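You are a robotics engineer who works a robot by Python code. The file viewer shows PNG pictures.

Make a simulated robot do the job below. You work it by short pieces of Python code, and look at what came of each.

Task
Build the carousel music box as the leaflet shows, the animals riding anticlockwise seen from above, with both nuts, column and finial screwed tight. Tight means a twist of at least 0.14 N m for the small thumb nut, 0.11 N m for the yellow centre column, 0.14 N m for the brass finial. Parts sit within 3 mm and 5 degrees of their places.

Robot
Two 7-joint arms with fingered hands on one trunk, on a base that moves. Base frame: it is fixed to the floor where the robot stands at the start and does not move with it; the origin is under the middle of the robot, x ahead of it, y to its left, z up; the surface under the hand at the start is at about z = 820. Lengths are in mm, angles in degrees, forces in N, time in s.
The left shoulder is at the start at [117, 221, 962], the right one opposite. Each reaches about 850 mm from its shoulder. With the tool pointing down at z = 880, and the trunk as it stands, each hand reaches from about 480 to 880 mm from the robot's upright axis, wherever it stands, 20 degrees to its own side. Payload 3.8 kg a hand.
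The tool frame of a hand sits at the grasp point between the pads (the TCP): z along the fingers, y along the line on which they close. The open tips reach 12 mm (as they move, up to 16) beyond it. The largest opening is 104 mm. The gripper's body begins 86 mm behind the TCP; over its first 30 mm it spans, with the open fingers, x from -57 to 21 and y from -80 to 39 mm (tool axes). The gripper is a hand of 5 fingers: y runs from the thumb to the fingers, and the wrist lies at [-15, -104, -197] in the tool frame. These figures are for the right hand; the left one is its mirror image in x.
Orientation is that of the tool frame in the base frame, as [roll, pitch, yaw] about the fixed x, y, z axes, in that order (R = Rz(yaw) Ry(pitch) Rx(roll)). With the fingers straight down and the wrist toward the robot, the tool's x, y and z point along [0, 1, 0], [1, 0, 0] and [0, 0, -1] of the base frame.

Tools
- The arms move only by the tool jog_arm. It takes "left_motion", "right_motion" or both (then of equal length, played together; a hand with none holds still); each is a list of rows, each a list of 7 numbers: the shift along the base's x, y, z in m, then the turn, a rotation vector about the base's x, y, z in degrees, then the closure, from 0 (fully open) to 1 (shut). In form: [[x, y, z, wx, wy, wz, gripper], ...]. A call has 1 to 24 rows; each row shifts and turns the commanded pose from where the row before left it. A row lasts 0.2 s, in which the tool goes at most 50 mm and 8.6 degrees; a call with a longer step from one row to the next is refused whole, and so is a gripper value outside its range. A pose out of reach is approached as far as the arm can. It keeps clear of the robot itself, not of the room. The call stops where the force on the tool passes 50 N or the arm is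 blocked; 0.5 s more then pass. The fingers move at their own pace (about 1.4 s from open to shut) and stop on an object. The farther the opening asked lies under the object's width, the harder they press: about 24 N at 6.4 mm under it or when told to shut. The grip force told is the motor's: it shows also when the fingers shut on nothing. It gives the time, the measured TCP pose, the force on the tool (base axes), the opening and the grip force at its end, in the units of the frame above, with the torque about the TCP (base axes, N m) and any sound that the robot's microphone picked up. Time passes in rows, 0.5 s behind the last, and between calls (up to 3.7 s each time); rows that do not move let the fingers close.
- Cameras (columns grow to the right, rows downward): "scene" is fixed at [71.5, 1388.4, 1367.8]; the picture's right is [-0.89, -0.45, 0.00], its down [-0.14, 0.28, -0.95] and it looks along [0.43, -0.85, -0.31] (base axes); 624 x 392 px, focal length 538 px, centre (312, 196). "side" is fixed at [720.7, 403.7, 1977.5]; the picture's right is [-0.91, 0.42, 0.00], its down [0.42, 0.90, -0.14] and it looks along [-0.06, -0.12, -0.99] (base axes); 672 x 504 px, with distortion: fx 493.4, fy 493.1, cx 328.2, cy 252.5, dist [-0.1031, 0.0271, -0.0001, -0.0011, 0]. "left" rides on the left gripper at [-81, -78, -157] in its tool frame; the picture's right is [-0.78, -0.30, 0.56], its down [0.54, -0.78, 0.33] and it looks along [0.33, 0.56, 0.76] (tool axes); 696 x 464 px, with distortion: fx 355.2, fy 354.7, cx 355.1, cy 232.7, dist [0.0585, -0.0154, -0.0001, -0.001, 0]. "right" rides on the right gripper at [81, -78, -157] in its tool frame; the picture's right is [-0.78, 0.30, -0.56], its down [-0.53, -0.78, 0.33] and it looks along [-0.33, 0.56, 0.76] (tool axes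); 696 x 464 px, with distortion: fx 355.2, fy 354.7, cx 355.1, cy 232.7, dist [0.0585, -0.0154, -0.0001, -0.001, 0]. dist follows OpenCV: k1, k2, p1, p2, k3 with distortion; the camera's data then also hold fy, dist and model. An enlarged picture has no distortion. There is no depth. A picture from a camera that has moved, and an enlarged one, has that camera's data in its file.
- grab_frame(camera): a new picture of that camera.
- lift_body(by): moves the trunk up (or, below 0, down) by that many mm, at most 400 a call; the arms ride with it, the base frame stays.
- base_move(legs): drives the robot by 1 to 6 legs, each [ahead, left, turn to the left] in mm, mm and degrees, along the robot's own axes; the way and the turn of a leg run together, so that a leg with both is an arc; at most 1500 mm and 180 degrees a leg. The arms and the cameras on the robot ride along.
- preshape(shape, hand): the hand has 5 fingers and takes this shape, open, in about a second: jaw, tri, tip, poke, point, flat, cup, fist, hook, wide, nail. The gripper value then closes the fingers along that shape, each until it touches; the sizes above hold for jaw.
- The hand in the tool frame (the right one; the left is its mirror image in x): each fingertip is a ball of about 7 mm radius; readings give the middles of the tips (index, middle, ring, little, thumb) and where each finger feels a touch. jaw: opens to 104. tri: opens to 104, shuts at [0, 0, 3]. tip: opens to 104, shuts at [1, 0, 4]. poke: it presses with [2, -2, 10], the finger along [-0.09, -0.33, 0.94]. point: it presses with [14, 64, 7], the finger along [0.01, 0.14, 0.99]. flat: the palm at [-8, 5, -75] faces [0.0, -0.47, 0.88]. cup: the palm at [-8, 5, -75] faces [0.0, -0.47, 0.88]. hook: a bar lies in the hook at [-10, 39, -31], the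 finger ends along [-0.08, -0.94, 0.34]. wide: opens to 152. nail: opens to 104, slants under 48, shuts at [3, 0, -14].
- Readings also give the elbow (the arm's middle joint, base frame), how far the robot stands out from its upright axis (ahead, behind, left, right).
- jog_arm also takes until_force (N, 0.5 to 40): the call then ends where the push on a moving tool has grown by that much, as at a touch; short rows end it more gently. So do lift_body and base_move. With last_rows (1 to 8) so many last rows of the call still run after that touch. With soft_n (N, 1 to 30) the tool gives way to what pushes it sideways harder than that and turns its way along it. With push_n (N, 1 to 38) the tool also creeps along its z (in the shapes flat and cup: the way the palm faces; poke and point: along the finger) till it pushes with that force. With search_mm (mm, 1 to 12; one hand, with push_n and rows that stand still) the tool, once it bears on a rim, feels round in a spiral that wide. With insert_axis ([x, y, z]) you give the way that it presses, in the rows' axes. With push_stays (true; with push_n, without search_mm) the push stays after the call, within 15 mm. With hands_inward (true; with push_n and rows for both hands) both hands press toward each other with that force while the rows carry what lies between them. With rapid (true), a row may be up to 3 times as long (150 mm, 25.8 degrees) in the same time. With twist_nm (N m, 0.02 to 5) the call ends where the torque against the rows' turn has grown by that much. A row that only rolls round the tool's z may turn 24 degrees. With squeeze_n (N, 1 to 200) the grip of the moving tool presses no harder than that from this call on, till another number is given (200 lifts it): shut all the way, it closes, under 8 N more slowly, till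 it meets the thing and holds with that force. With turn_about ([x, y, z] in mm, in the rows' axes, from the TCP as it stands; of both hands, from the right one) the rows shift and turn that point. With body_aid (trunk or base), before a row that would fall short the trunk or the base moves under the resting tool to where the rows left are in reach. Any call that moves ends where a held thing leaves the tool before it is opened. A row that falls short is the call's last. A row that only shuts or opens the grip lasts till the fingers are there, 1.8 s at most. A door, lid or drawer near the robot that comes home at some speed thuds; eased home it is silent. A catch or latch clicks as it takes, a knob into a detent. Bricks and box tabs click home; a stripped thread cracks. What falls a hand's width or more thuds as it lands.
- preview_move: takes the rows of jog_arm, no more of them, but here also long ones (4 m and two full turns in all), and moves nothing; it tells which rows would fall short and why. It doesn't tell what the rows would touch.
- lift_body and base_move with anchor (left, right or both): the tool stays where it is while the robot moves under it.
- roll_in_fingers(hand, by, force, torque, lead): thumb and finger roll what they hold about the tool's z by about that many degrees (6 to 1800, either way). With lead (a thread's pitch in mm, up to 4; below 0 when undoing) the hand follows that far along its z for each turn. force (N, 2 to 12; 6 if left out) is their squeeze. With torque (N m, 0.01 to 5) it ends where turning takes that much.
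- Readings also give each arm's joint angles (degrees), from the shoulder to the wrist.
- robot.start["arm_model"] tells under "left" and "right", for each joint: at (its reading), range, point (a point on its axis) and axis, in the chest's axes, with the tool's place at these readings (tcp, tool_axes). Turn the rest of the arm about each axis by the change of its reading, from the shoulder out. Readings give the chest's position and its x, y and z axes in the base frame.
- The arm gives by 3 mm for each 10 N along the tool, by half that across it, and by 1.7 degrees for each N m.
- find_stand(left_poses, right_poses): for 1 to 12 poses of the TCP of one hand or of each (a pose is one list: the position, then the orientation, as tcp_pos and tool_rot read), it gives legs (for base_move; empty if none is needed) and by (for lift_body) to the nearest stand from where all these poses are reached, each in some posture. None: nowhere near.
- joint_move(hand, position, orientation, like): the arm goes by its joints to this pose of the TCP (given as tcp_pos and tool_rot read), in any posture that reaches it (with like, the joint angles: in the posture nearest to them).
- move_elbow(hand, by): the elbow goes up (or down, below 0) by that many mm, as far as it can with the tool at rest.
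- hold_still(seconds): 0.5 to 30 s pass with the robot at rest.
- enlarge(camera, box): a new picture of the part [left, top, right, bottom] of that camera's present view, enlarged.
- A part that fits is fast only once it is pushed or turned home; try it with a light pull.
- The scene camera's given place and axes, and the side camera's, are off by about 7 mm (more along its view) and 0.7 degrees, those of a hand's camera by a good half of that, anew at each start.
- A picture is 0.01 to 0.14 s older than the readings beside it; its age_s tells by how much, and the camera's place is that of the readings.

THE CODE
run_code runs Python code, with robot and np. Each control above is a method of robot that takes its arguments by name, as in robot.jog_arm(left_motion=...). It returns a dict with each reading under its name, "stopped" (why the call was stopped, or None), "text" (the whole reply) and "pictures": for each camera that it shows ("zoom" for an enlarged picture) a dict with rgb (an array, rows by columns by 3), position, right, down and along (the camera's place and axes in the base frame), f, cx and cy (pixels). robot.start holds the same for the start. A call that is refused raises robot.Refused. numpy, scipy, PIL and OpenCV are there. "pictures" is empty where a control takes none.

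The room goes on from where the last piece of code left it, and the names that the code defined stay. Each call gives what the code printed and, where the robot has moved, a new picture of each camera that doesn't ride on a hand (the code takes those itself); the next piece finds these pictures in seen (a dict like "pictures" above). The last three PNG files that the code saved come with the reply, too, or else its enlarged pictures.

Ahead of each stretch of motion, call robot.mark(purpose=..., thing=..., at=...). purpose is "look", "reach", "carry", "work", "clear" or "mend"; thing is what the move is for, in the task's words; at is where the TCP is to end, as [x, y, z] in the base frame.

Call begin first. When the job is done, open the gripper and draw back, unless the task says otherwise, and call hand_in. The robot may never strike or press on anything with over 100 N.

Request:
begin()

```text
The code runs in /workdir/runs/start0.
time: 0.0
left_tcp_pos: [383.1, 457.6, 1064.8]
left_tool_rot: [-180.0, 0.1, 90.0]
left_ft_force: [0.1, -0.3, 0.0]
left_moment: [-0.02, -0.01, 0.01]
left_width: 103.6
left_grasp_force: 0.1
left_shape: jaw
left_fingertips: [[-5.8, 57.4, 3.0], [11.2, 58.9, 4.4], [28.1, 59.7, -0.4], [43.1, 57.1, -19.3], [0.2, -59.1, 2.7]]
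left_joint angles: [12.4, 86.9, 72.5, 105.4, 95.0, -115.2, 13.7]
left_elbow: [129.5, 516.0, 973.8]
right_tcp_pos: [529.9, 42.5, 1117.0]
right_tool_rot: [-179.9, 0.0, 90.0]
right_ft_force: [-0.3, -0.1, 1.0]
right_moment: [-0.02, 0.04, 0.01]
right_width: 103.6
right_grasp_force: 0.0
right_shape: jaw
right_fingertips: [[5.8, 58.0, 2.1], [-11.3, 59.3, 4.2], [-27.6, 59.4, 0.1], [-43.1, 56.4, -19.1], [-0.4, -59.1, 1.4]]
right_joint angles: [143.0, 7.4, -64.3, 74.1, -103.7, 111.9, -117.4]
right_elbow: [359.9, -232.3, 1122.0]
trunk travel left (down, up): [-69.0, 387.0]
robot x, y, heading: [-0.8, -1.8, -0.1]
stands out: [607.0, 316.0, 571.0, 308.0]
chest position: [79.9, 0.3, 977.1]
chest axes: [[0.9251, -0.0001, -0.3796], [0.0, 1.0, -0.0001], [0.3796, 0.0001, 0.9251]]
at 0 s; pictures: scene, side
```

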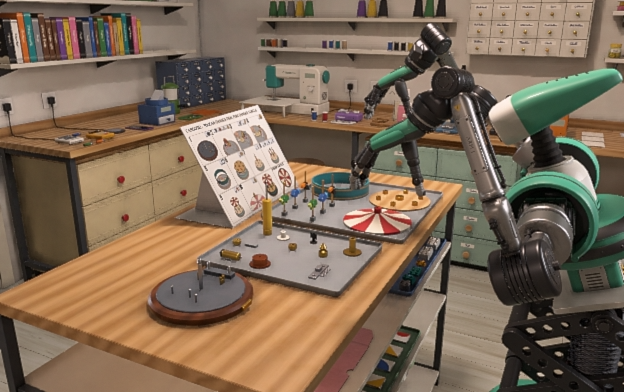

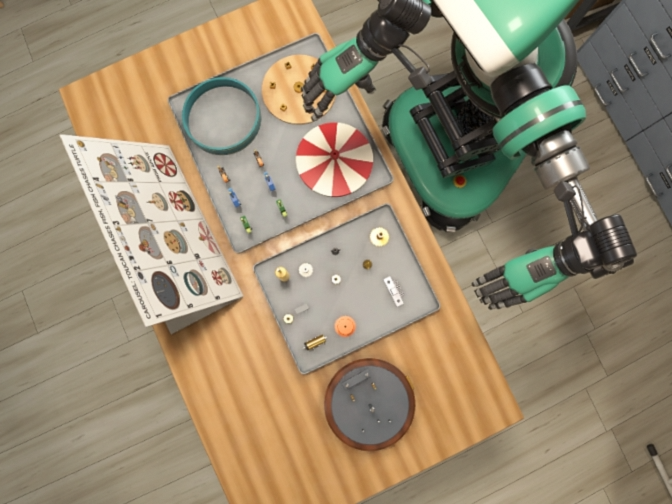

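```python
from PIL import Image
import os
print(robot.start.keys())
def save(p, name, scale=1):
    im=Image.fromarray(p['rgb'])
    if scale!=1: im=im.resize((int(im.width*scale),int(im.height*scale)),Image.LANCZOS)
    im.save(name)
r=robot.enlarge(camera='scene',box=[175,100,305,230]); print(r['text']); p=r['pictures']['zoom']; print(p['rgb'].shape, {k:v for k,v in p.items() if k!='rgb'}); save(p,'a.png')
r=robot.enlarge(camera='side',box=[50,125,250,335]); p=r['pictures']['zoom']; print(p['rgb'].shape); save(p,'b.png')
print(robot.start['arm_model'])
```

```text
dict_keys(['stopped', 'text', 'time', 'left_tcp_pos', 'left_tool_rot', 'left_ft_force', 'left_moment', 'left_width', 'left_grasp_force', 'left_shape', 'left_fingertips', 'left_joint angles', 'left_elbow', 'right_tcp_pos', 'right_tool_rot', 'right_ft_force', 'right_moment', 'right_width', 'right_grasp_force', 'right_shape', 'right_fingertips', 'right_joint angles', 'right_elbow', 'trunk travel left (down, up)', 'robot x, y, heading', 'stands out', 'chest position', 'chest axes', 'pictures', 'arm_model'])
3.02 times; it has an f, cx and cy of its own
(392, 624, 3) {'position': array([  71.5, 1388.4, 1367.8]), 'right': array([-0.8919, -0.4522,  0.    ]), 'down': array([-0.1406,  0.2773, -0.9505]), 'along': array([ 0.4298, -0.8477, -0.3109]), 'f': 1623.8, 'cx': 529.1, 'cy': 289.5, 'age_s': 0.028}
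(506, 672, 3)
{'left': {'at': [12.41, 86.87, 72.46, 105.4, 95.0, -115.17, 13.74], 'range': [[-66.0, 170.0], [-23.0, 147.0], [-147.0, 147.0], [2.0, 144.0], [-164.0, 164.0], [-115.0, 115.0], [-172.0, 172.0]], 'point': [[39.6, 151.9, 0.2], [39.6, 221.0, 0.2], [40.6, 308.4, -4.5], [45.6, 514.1, 14.1], [55.4, 520.4, 122.5], [73.9, 472.4, 339.5], [121.2, 472.4, 311.4]], 'axis': [[0.0001, -1.0, -0.0001], [0.9766, 0.0, 0.2152], [-0.0117, -0.9985, 0.0531], [0.9959, -0.0164, -0.0886], [-0.083, 0.2151, -0.9731], [-0.1217, -0.9713, -0.2043], [-0.8599, 0.0003, 0.5105]], 'slides': [False, False, False, False, False, False, False], 'tcp': [245.4, 457.4, 196.7], 'tool_axes': [[0.0005, 1.0, 0.0001], [0.9252, -0.0005, 0.3795], [0.3795, -0.0001, -0.9252]]}, 'right': {'at': [143.0, 7.38, -64.32, 74.08, -103.65, 111.85, -117.37], 'range': [[-66.0, 170.0], [-23.0, 147.0], [-147.0, 147.0], [2.0, 144.0], [-164.0, 164.0], [-115.0, 115.0], [-172.0, 172.0]], 'point': [[39.6, -152.2, 0.1], [39.6, -221.2, 0.1], [91.9, -232.5, 69.5], [205.6, -232.4, 241.9], [214.1, -156.8, 320.0], [191.3, 27.0, 444.3], [238.6, 27.0, 416.2]], 'axis': [[0.0001, -1.0, -0.0001], [0.7989, 0.0001, -0.6015], [0.5965, -0.1286, 0.7922], [-0.7534, -0.4298, 0.4976], [-0.1023, 0.8242, 0.5571], [-0.4534, 0.4598, -0.7636], [0.8599, 0.0001, -0.5105]], 'slides': [False, False, False, False, False, False, False], 'tcp': [362.8, 42.1, 301.4], 'tool_axes': [[0.0, 1.0, 0.0001], [0.9252, 0.0, 0.3795], [0.3795, 0.0001, -0.9252]]}}
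at 0 s; pictures: a.png, b.png
```

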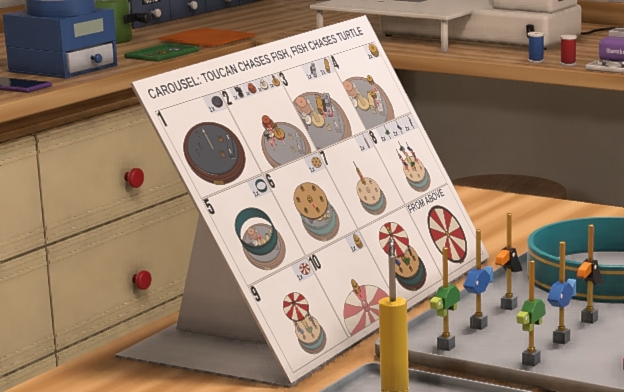

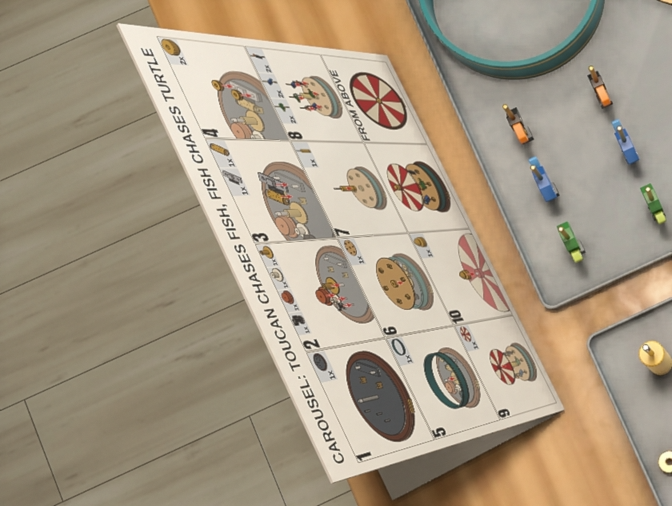

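```python
import cv2
def zoom(cam,box):
    r=robot.enlarge(camera=cam,box=[float(b) for b in box]); return r['pictures']['zoom']
def proj(p,P):
    P=np.atleast_2d(np.array(P,float))-np.array(p['position'])
    R=np.array([p['right'],p['down'],p['along']]); c=P@R.T
    x=c[:,0]/c[:,2]; y=c[:,1]/c[:,2]
    if 'dist' in p and p['dist'] is not None:
        k1,k2,p1,p2,k3=p['dist']; r2=x*x+y*y; rad=1+k1*r2+k2*r2**2+k3*r2**3
        x,y=x*rad+2*p1*x*y+p2*(r2+2*x*x), y*rad+p1*(r2+2*y*y)+2*p2*x*y
    return np.stack([p['f']*x+p['cx'],p.get('fy',p['f'])*y+p['cy']],1)
def ray(p,u,v):
    if 'dist' in p and p['dist'] is not None:
        K=np.array([[p['f'],0,p['cx']],[0,p.get('fy',p['f']),p['cy']],[0,0,1.]])
        x,y=cv2.undistortPoints(np.array([[[u,v]]],float),K,np.array(p['dist'],float))[0,0]
    else:
        x=(u-p['cx'])/p['f']; y=(v-p['cy'])/p['f']
    d=x*np.array(p['right'])+y*np.array(p['down'])+np.array(p['along'])
    return np.array(p['position'],float), d/np.linalg.norm(d)
def onz(p,u,v,z):
    o,d=ray(p,u,v); return o+d*(z-o[2])/d[2]
def tri(*rays):
    A=np.zeros((3,3)); b=np.zeros(3)
    for o,d in rays:
        M=np.eye(3)-np.outer(d,d); A+=M; b+=M@o
    X=np.linalg.solve(A,b)
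    return X,[round(float(np.linalg.norm(np.cross(X-o,d))),2) for o,d in rays]
np.set_printoptions(precision=2,suppress=True,linewidth=160)
sd=robot.start['pictures']['side']; sc=robot.start['pictures']['scene']
print({k:v for k,v in sd.items() if k!='rgb'})
def cz(cam,cx,cy,m=6):
    W,H={'side':(672,504),'scene':(624,392),'left':(696,464),'right':(696,464)}[cam]
    w,h=W/m/2,H/m/2
    return zoom(cam,[cx-w,cy-h,cx+w,cy+h])
a=cz('side',125,180); b=cz('side',145,240); c=cz('scene',228,143)
for n,q in zip('ab',(a,b)):
    im=Image.fromarray(q['rgb']).rotate(-114,expand=True,resample=Image.BICUBIC); im=im.resize((int(im.width*1.4),int(im.height*1.4)),Image.LANCZOS); im.save(n+'.png')
save(c,'c.png',2)
```

```text
{'position': array([ 720.7,  403.7, 1977.5]), 'right': array([-0.91,  0.42,  0.  ]), 'down': array([ 0.42,  0.9 , -0.14]), 'along': array([-0.06, -0.12, -0.99]), 'f': 493.4, 'cx': 328.2, 'cy': 252.5, 'fy': 493.1, 'dist': array([-0.1 ,  0.03, -0.  , -0.  ,  0.  ]), 'model': 'radial', 'age_s': 0.04}
at 0 s; pictures: a.png, b.png, c.png
```

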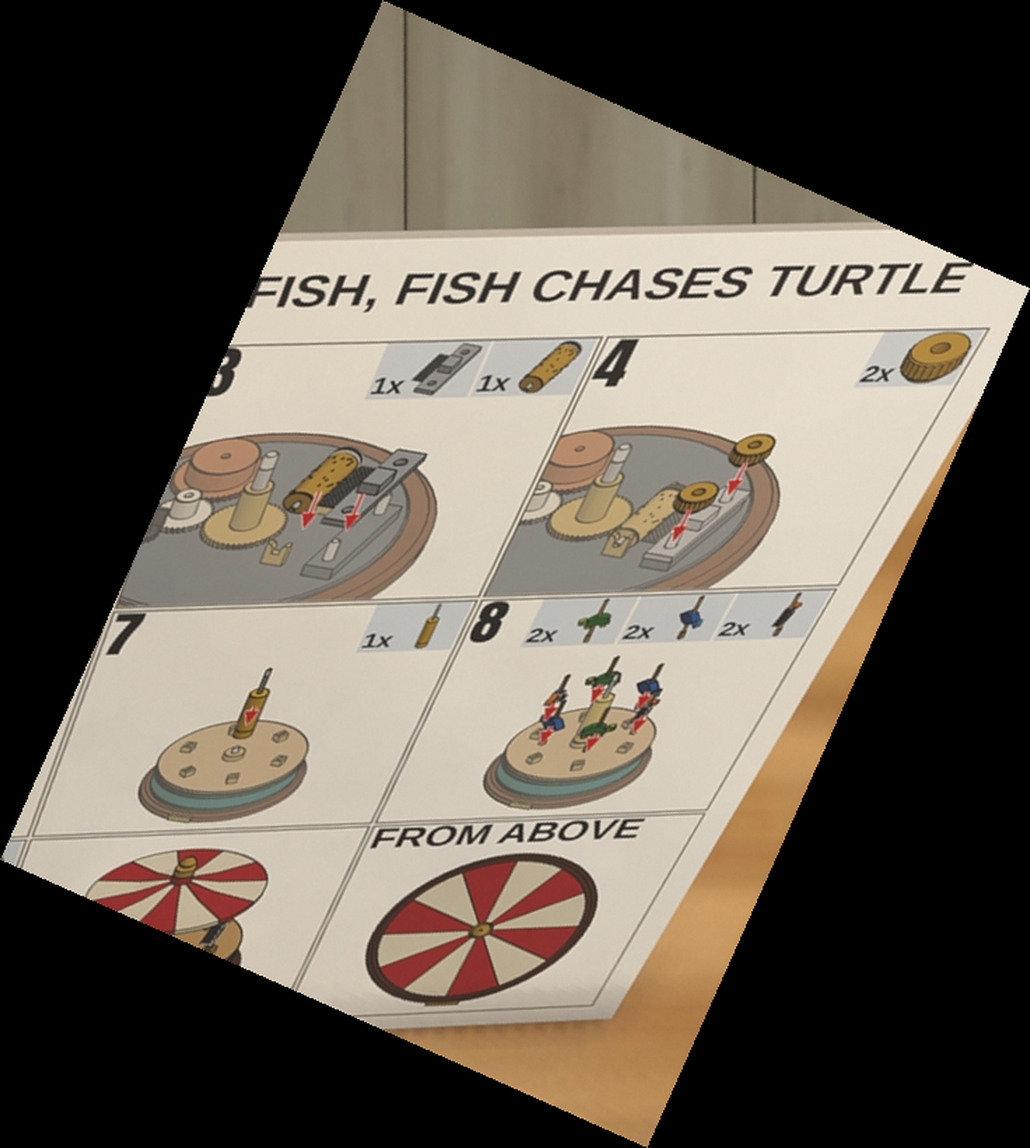

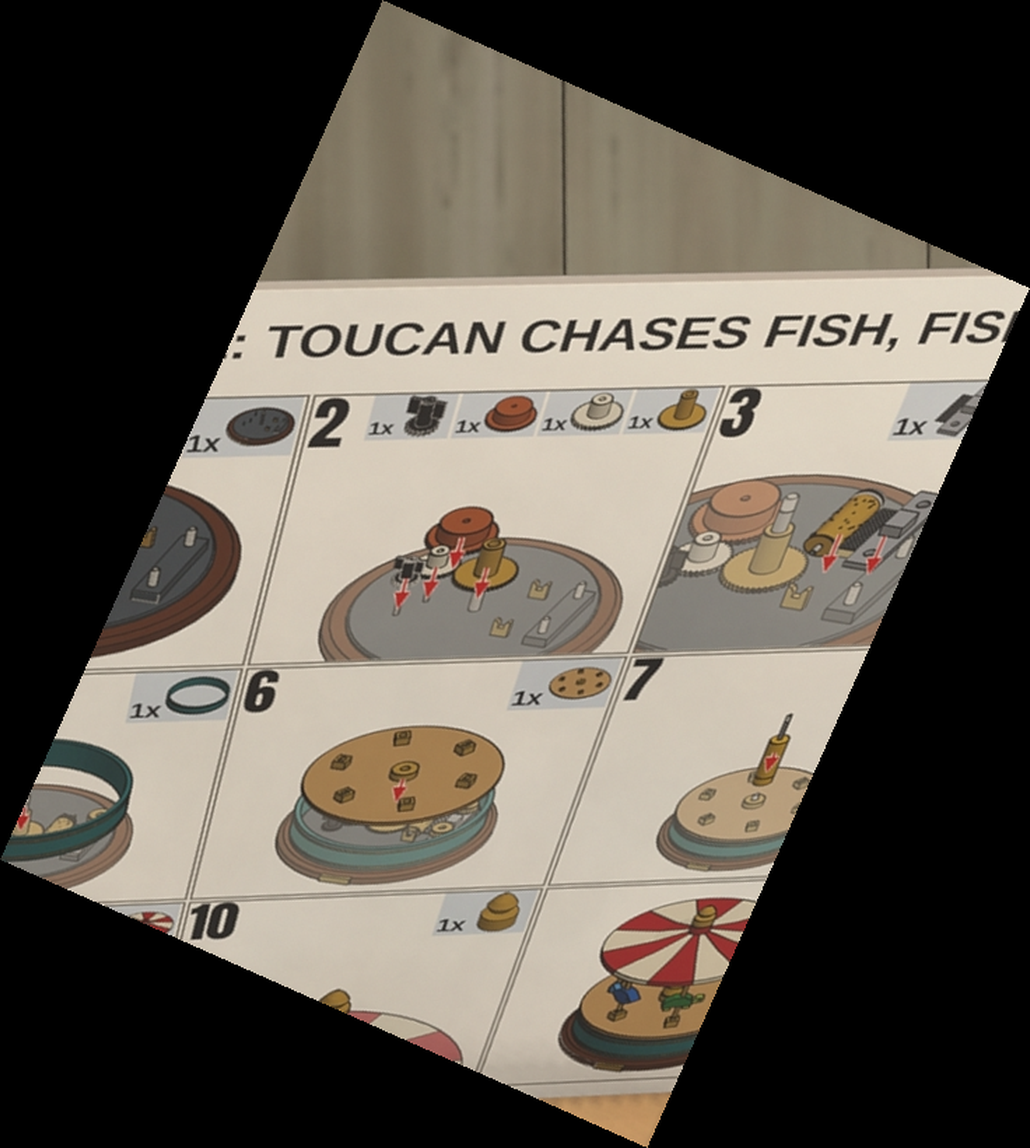

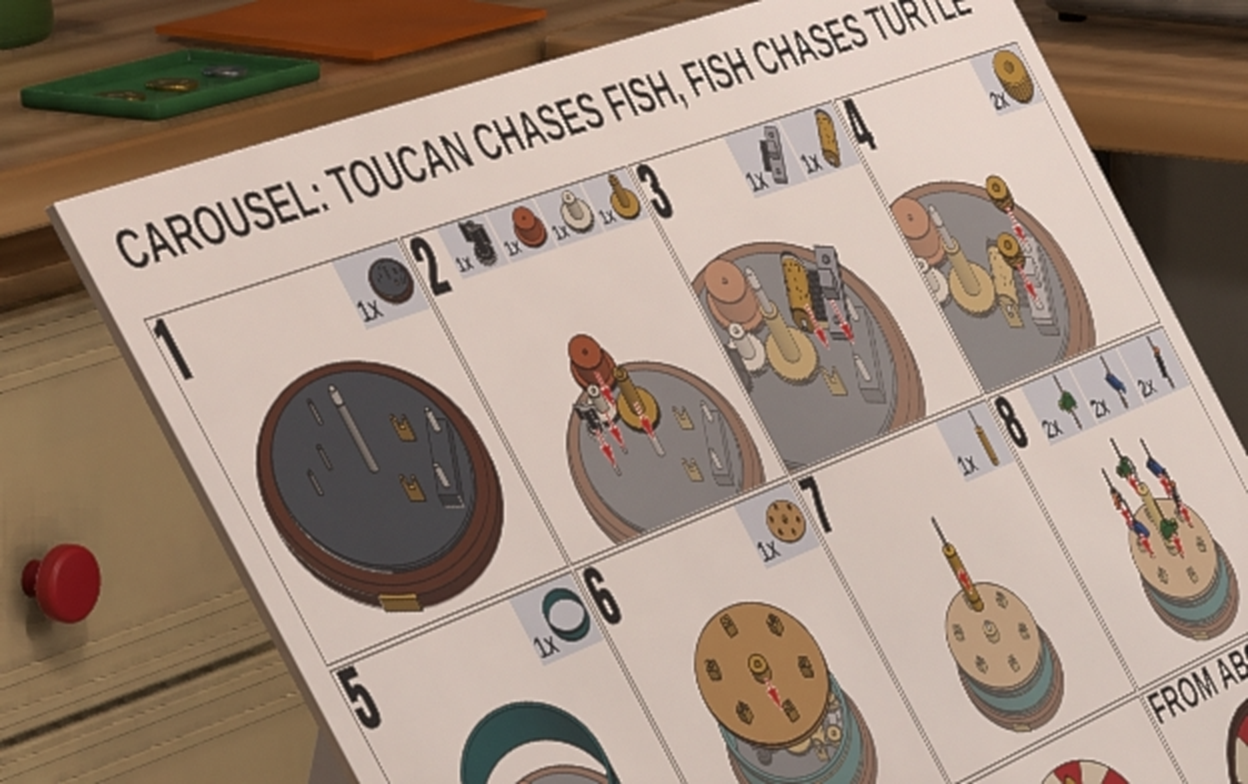

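```python
Z={}
Z['base_sd']=cz('side',370,403,5); save(Z['base_sd'],'a.png',1.6)
Z['base_sc']=cz('scene',200,288,5.5); save(Z['base_sc'],'b.png',2)
Z['tray_sd']=cz('side',345,290,3.3); save(Z['tray_sd'],'c.png',1.8)
```

```text
at 0 s; pictures: a.png, b.png, c.png
```

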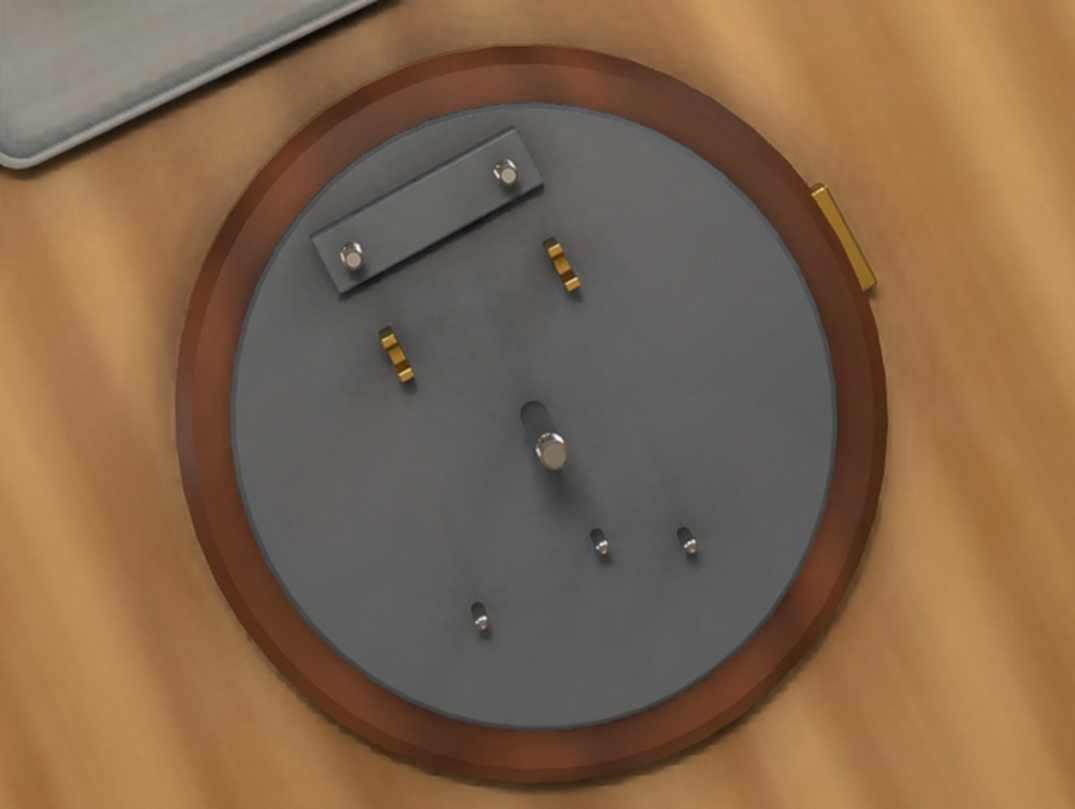

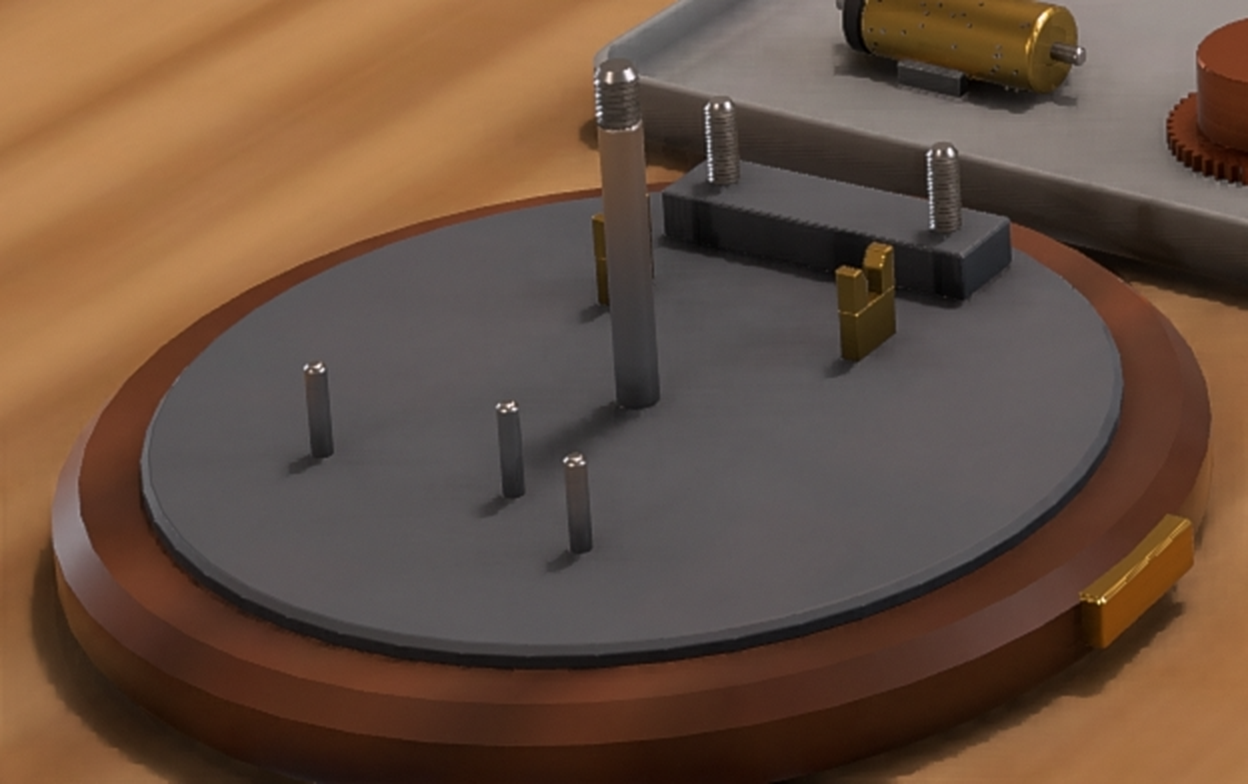

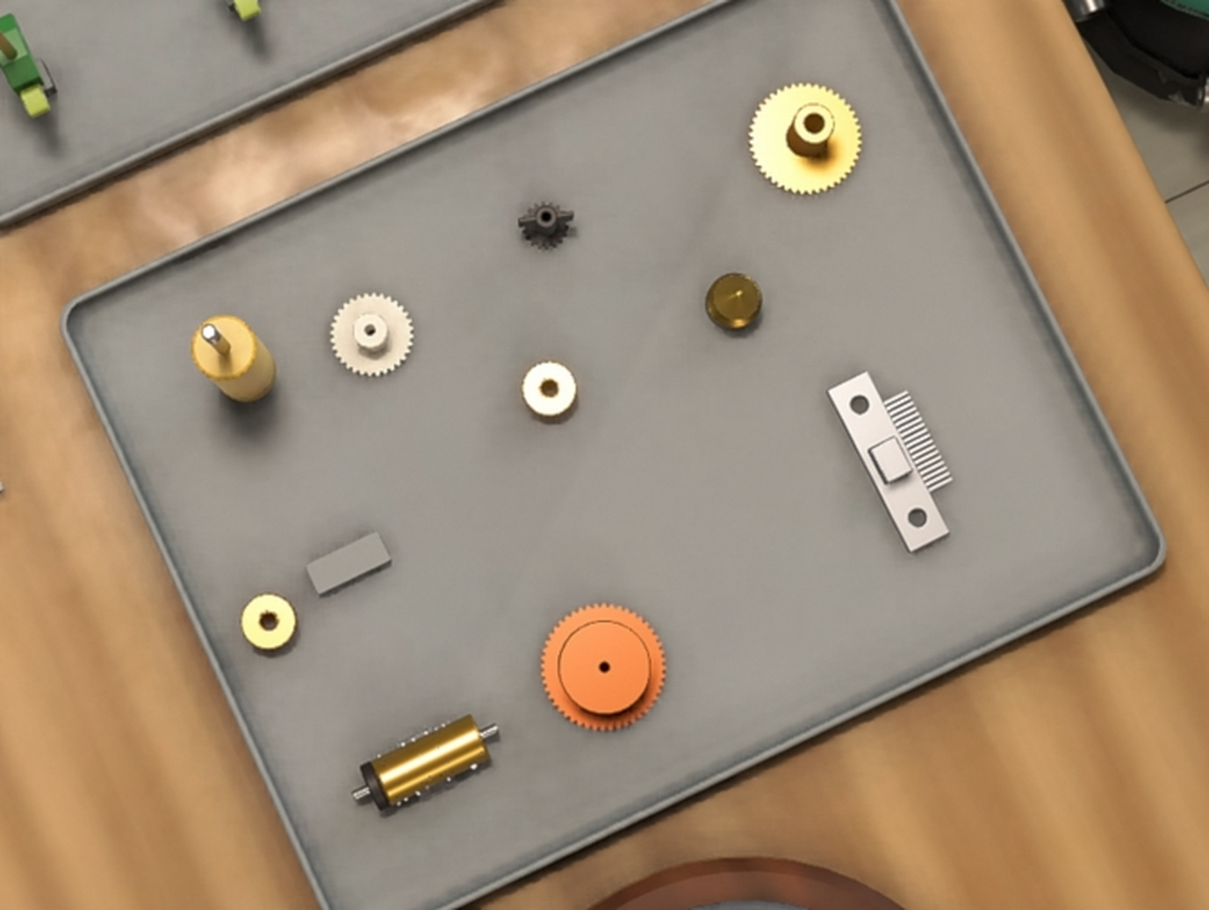

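```python
Z['t1_sc']=cz('scene',258,240,6); save(Z['t1_sc'],'a.png',2)
Z['t2_sc']=cz('scene',322,252,6); save(Z['t2_sc'],'b.png',2)
Z['t3_sc']=cz('scene',315,198,6); save(Z['t3_sc'],'c.png',2)
```

```text
at 0 s; pictures: a.png, b.png, c.png
```

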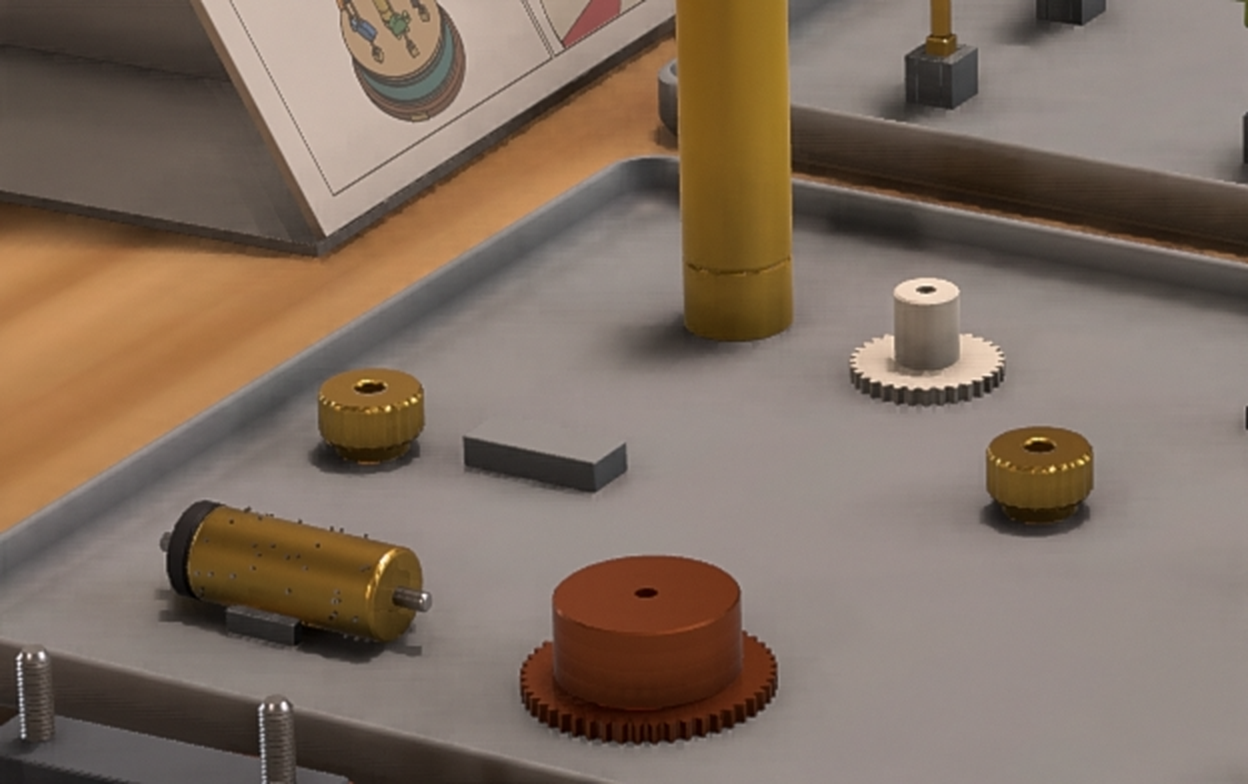

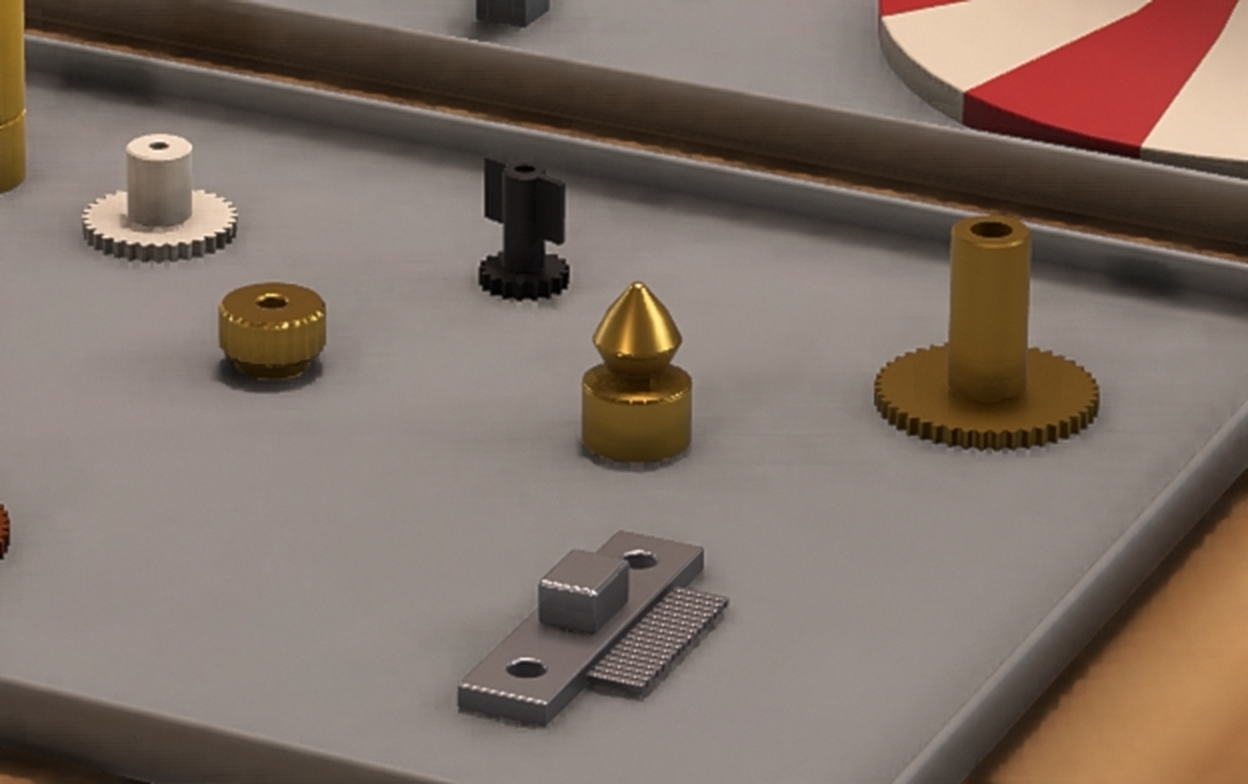

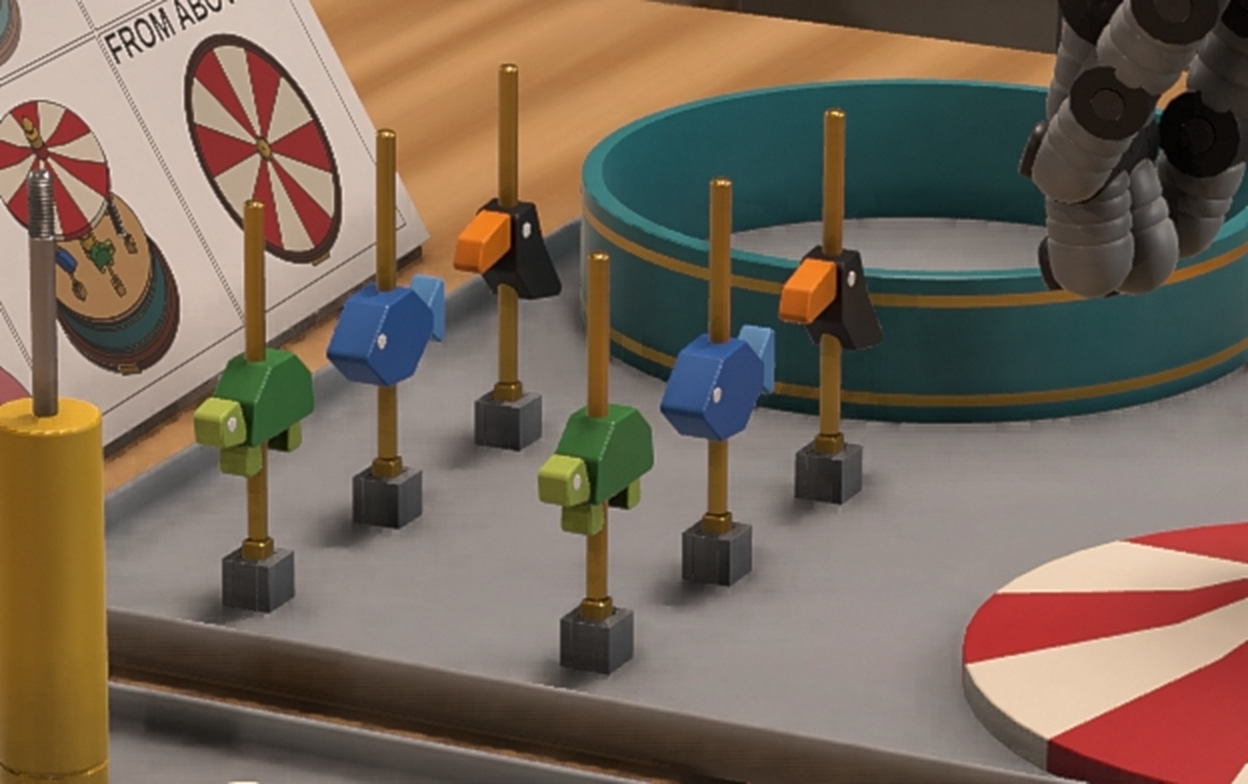

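```python
Z['t4_sc']=cz('scene',385,205,5.5); save(Z['t4_sc'],'a.png',2)
Z['an_sd']=cz('side',255,192,5.2); save(Z['an_sd'],'b.png',1.7)
Z['big_sd']=cz('side',280,125,3); save(Z['big_sd'],'c.png',1.7)
```

```text
at 0 s; pictures: a.png, b.png, c.png
```

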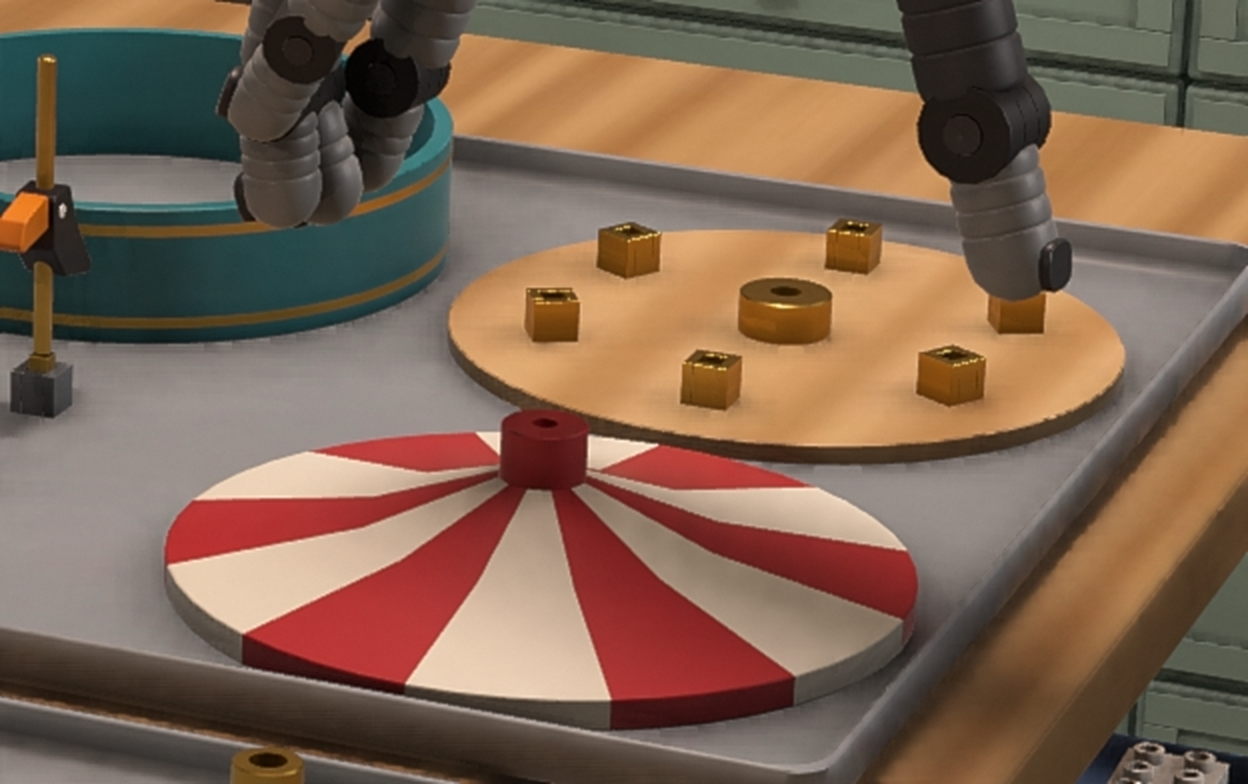

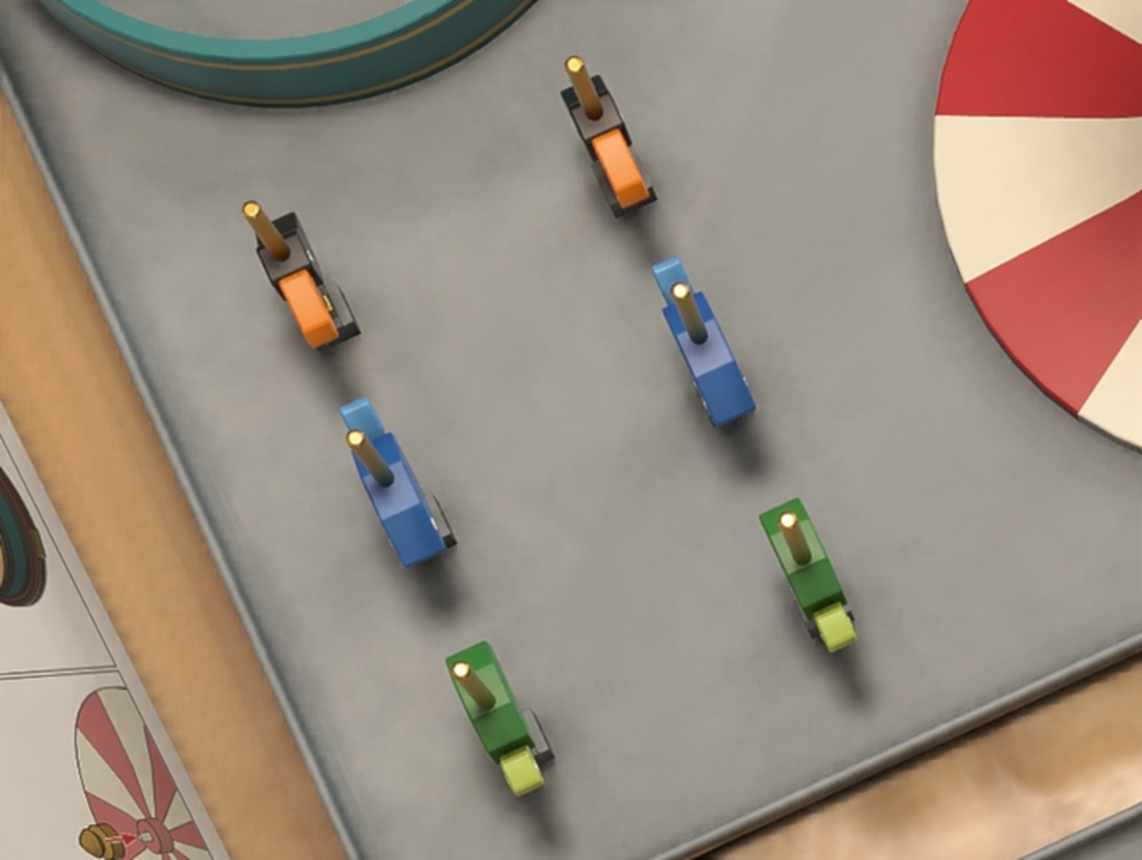

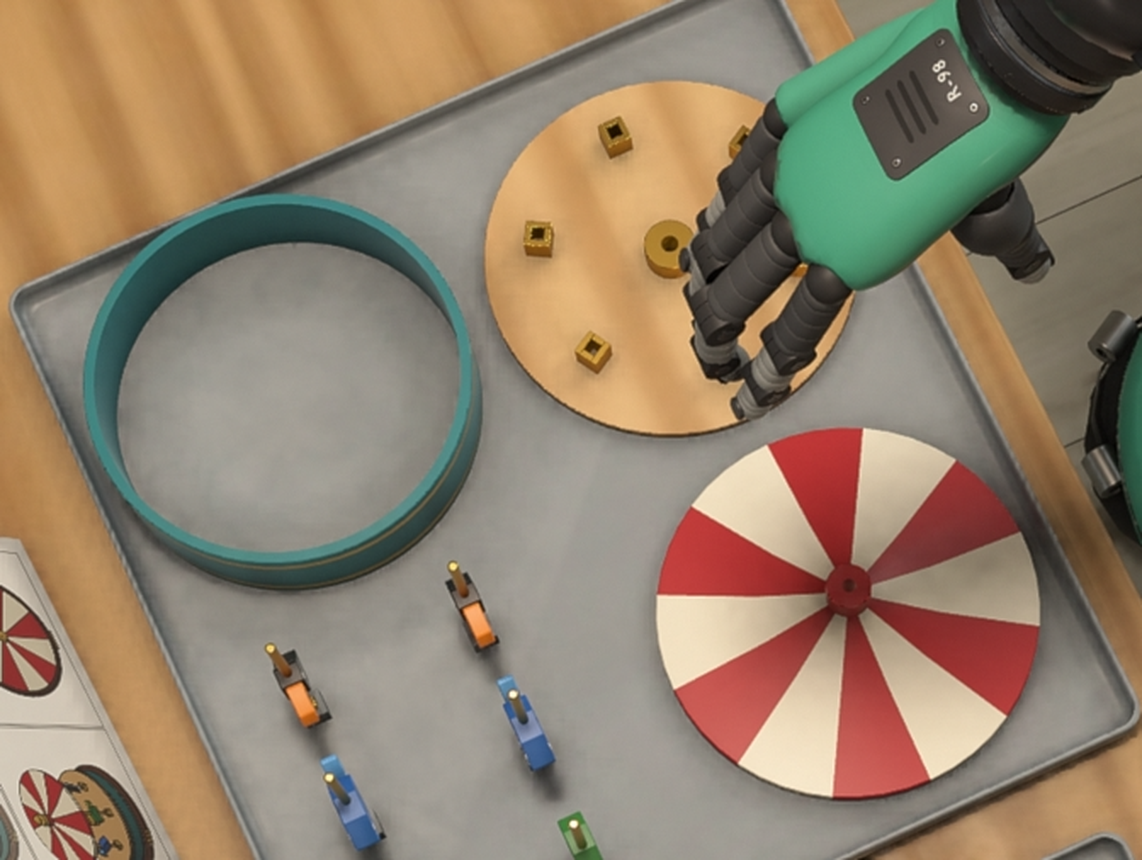

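```python
L0=robot.grab_frame(camera='left')['pictures']['left']; R0=robot.grab_frame(camera='right')['pictures']['right']
save(L0,'a.png',1.6); save(R0,'b.png',1.6)
for p in (L0,R0): print({k:(np.round(v,4).tolist() if isinstance(v,np.ndarray) else v) for k,v in p.items() if k!='rgb'})
for p in (sd,sc): print({k:(np.round(v,5).tolist() if isinstance(v,np.ndarray) else v) for k,v in p.items() if k!='rgb'})
print([m for m in dir(robot) if not m.startswith('_')])
```

```text
{'position': [304.3, 377.2, 1222.6], 'right': [-0.2965, -0.7763, -0.5564], 'down': [-0.7768, 0.5349, -0.3324], 'along': [0.5556, 0.3336, -0.7616], 'f': 355.2, 'cx': 355.1, 'cy': 232.7, 'fy': 354.7, 'dist': [0.0585, -0.0154, -0.0001, -0.001, 0.0], 'model': 'radial', 'age_s': 0.023}
{'position': [454.4, 124.0, 1275.6], 'right': [0.2952, -0.7763, 0.5571], 'down': [-0.7772, -0.5342, -0.3327], 'along': [0.5558, -0.3347, -0.7609], 'f': 355.2, 'cx': 355.1, 'cy': 232.7, 'fy': 354.7, 'dist': [0.0585, -0.0154, -0.0001, -0.001, 0.0], 'model': 'radial', 'age_s': 0.029}
{'position': [720.7, 403.7, 1977.5], 'right': [-0.9061, 0.4231, 0.0], 'down': [0.419, 0.8975, -0.1378], 'along': [-0.0583, -0.1248, -0.9905], 'f': 493.4, 'cx': 328.2, 'cy': 252.5, 'fy': 493.1, 'dist': [-0.1031, 0.0271, -0.0001, -0.0011, 0.0], 'model': 'radial', 'age_s': 0.04}
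{'position': [71.5, 1388.4, 1367.8], 'right': [-0.8919, -0.4522, 0.0], 'down': [-0.1406, 0.2773, -0.9505], 'along': [0.4298, -0.8477, -0.3109], 'f': 538.5, 'cx': 312.0, 'cy': 196.0, 'age_s': 0.028}
['Refused', 'start']
at 0 s; pictures: a.png, b.png
```

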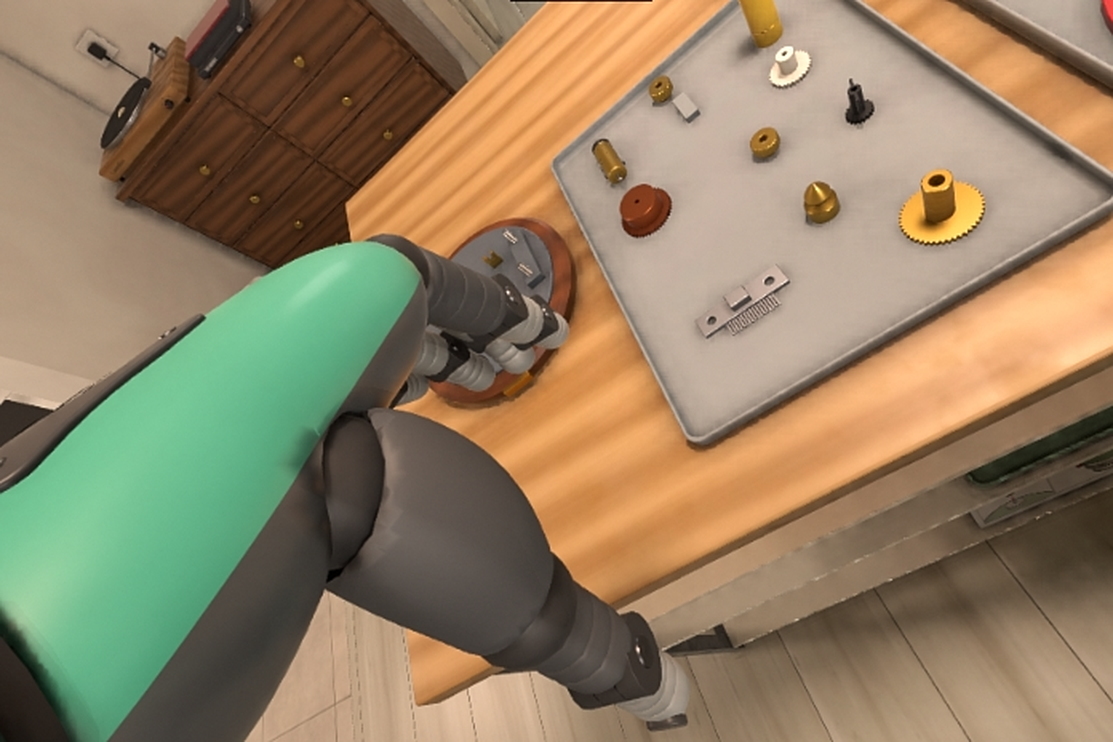

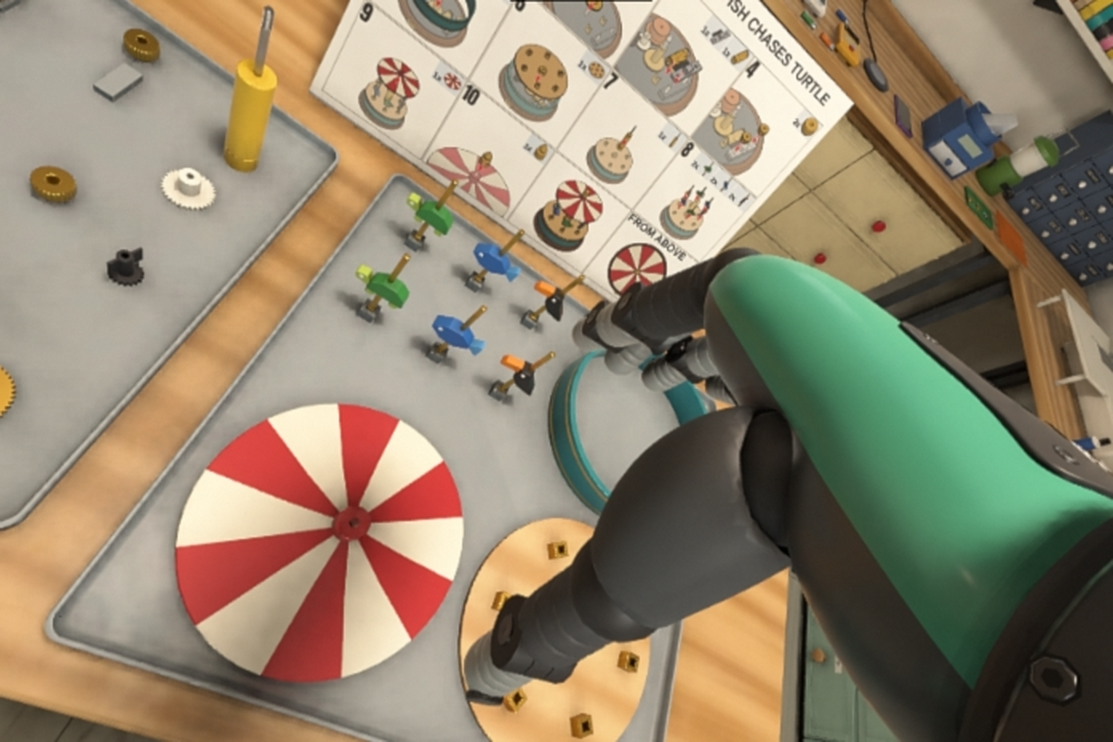

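```python
def rot(q,ang,name,s=1.4):
    im=Image.fromarray(q['rgb']).rotate(ang,expand=True,resample=Image.BICUBIC); im=im.resize((int(im.width*s),int(im.height*s)),Image.LANCZOS); im.save(name)
rot(cz('right',430,45,6),35,'a.png'); rot(cz('right',465,80,6),40,'b.png'); rot(cz('right',400,125,5),40,'c.png')
```

```text
at 0 s; pictures: a.png, b.png, c.png
```

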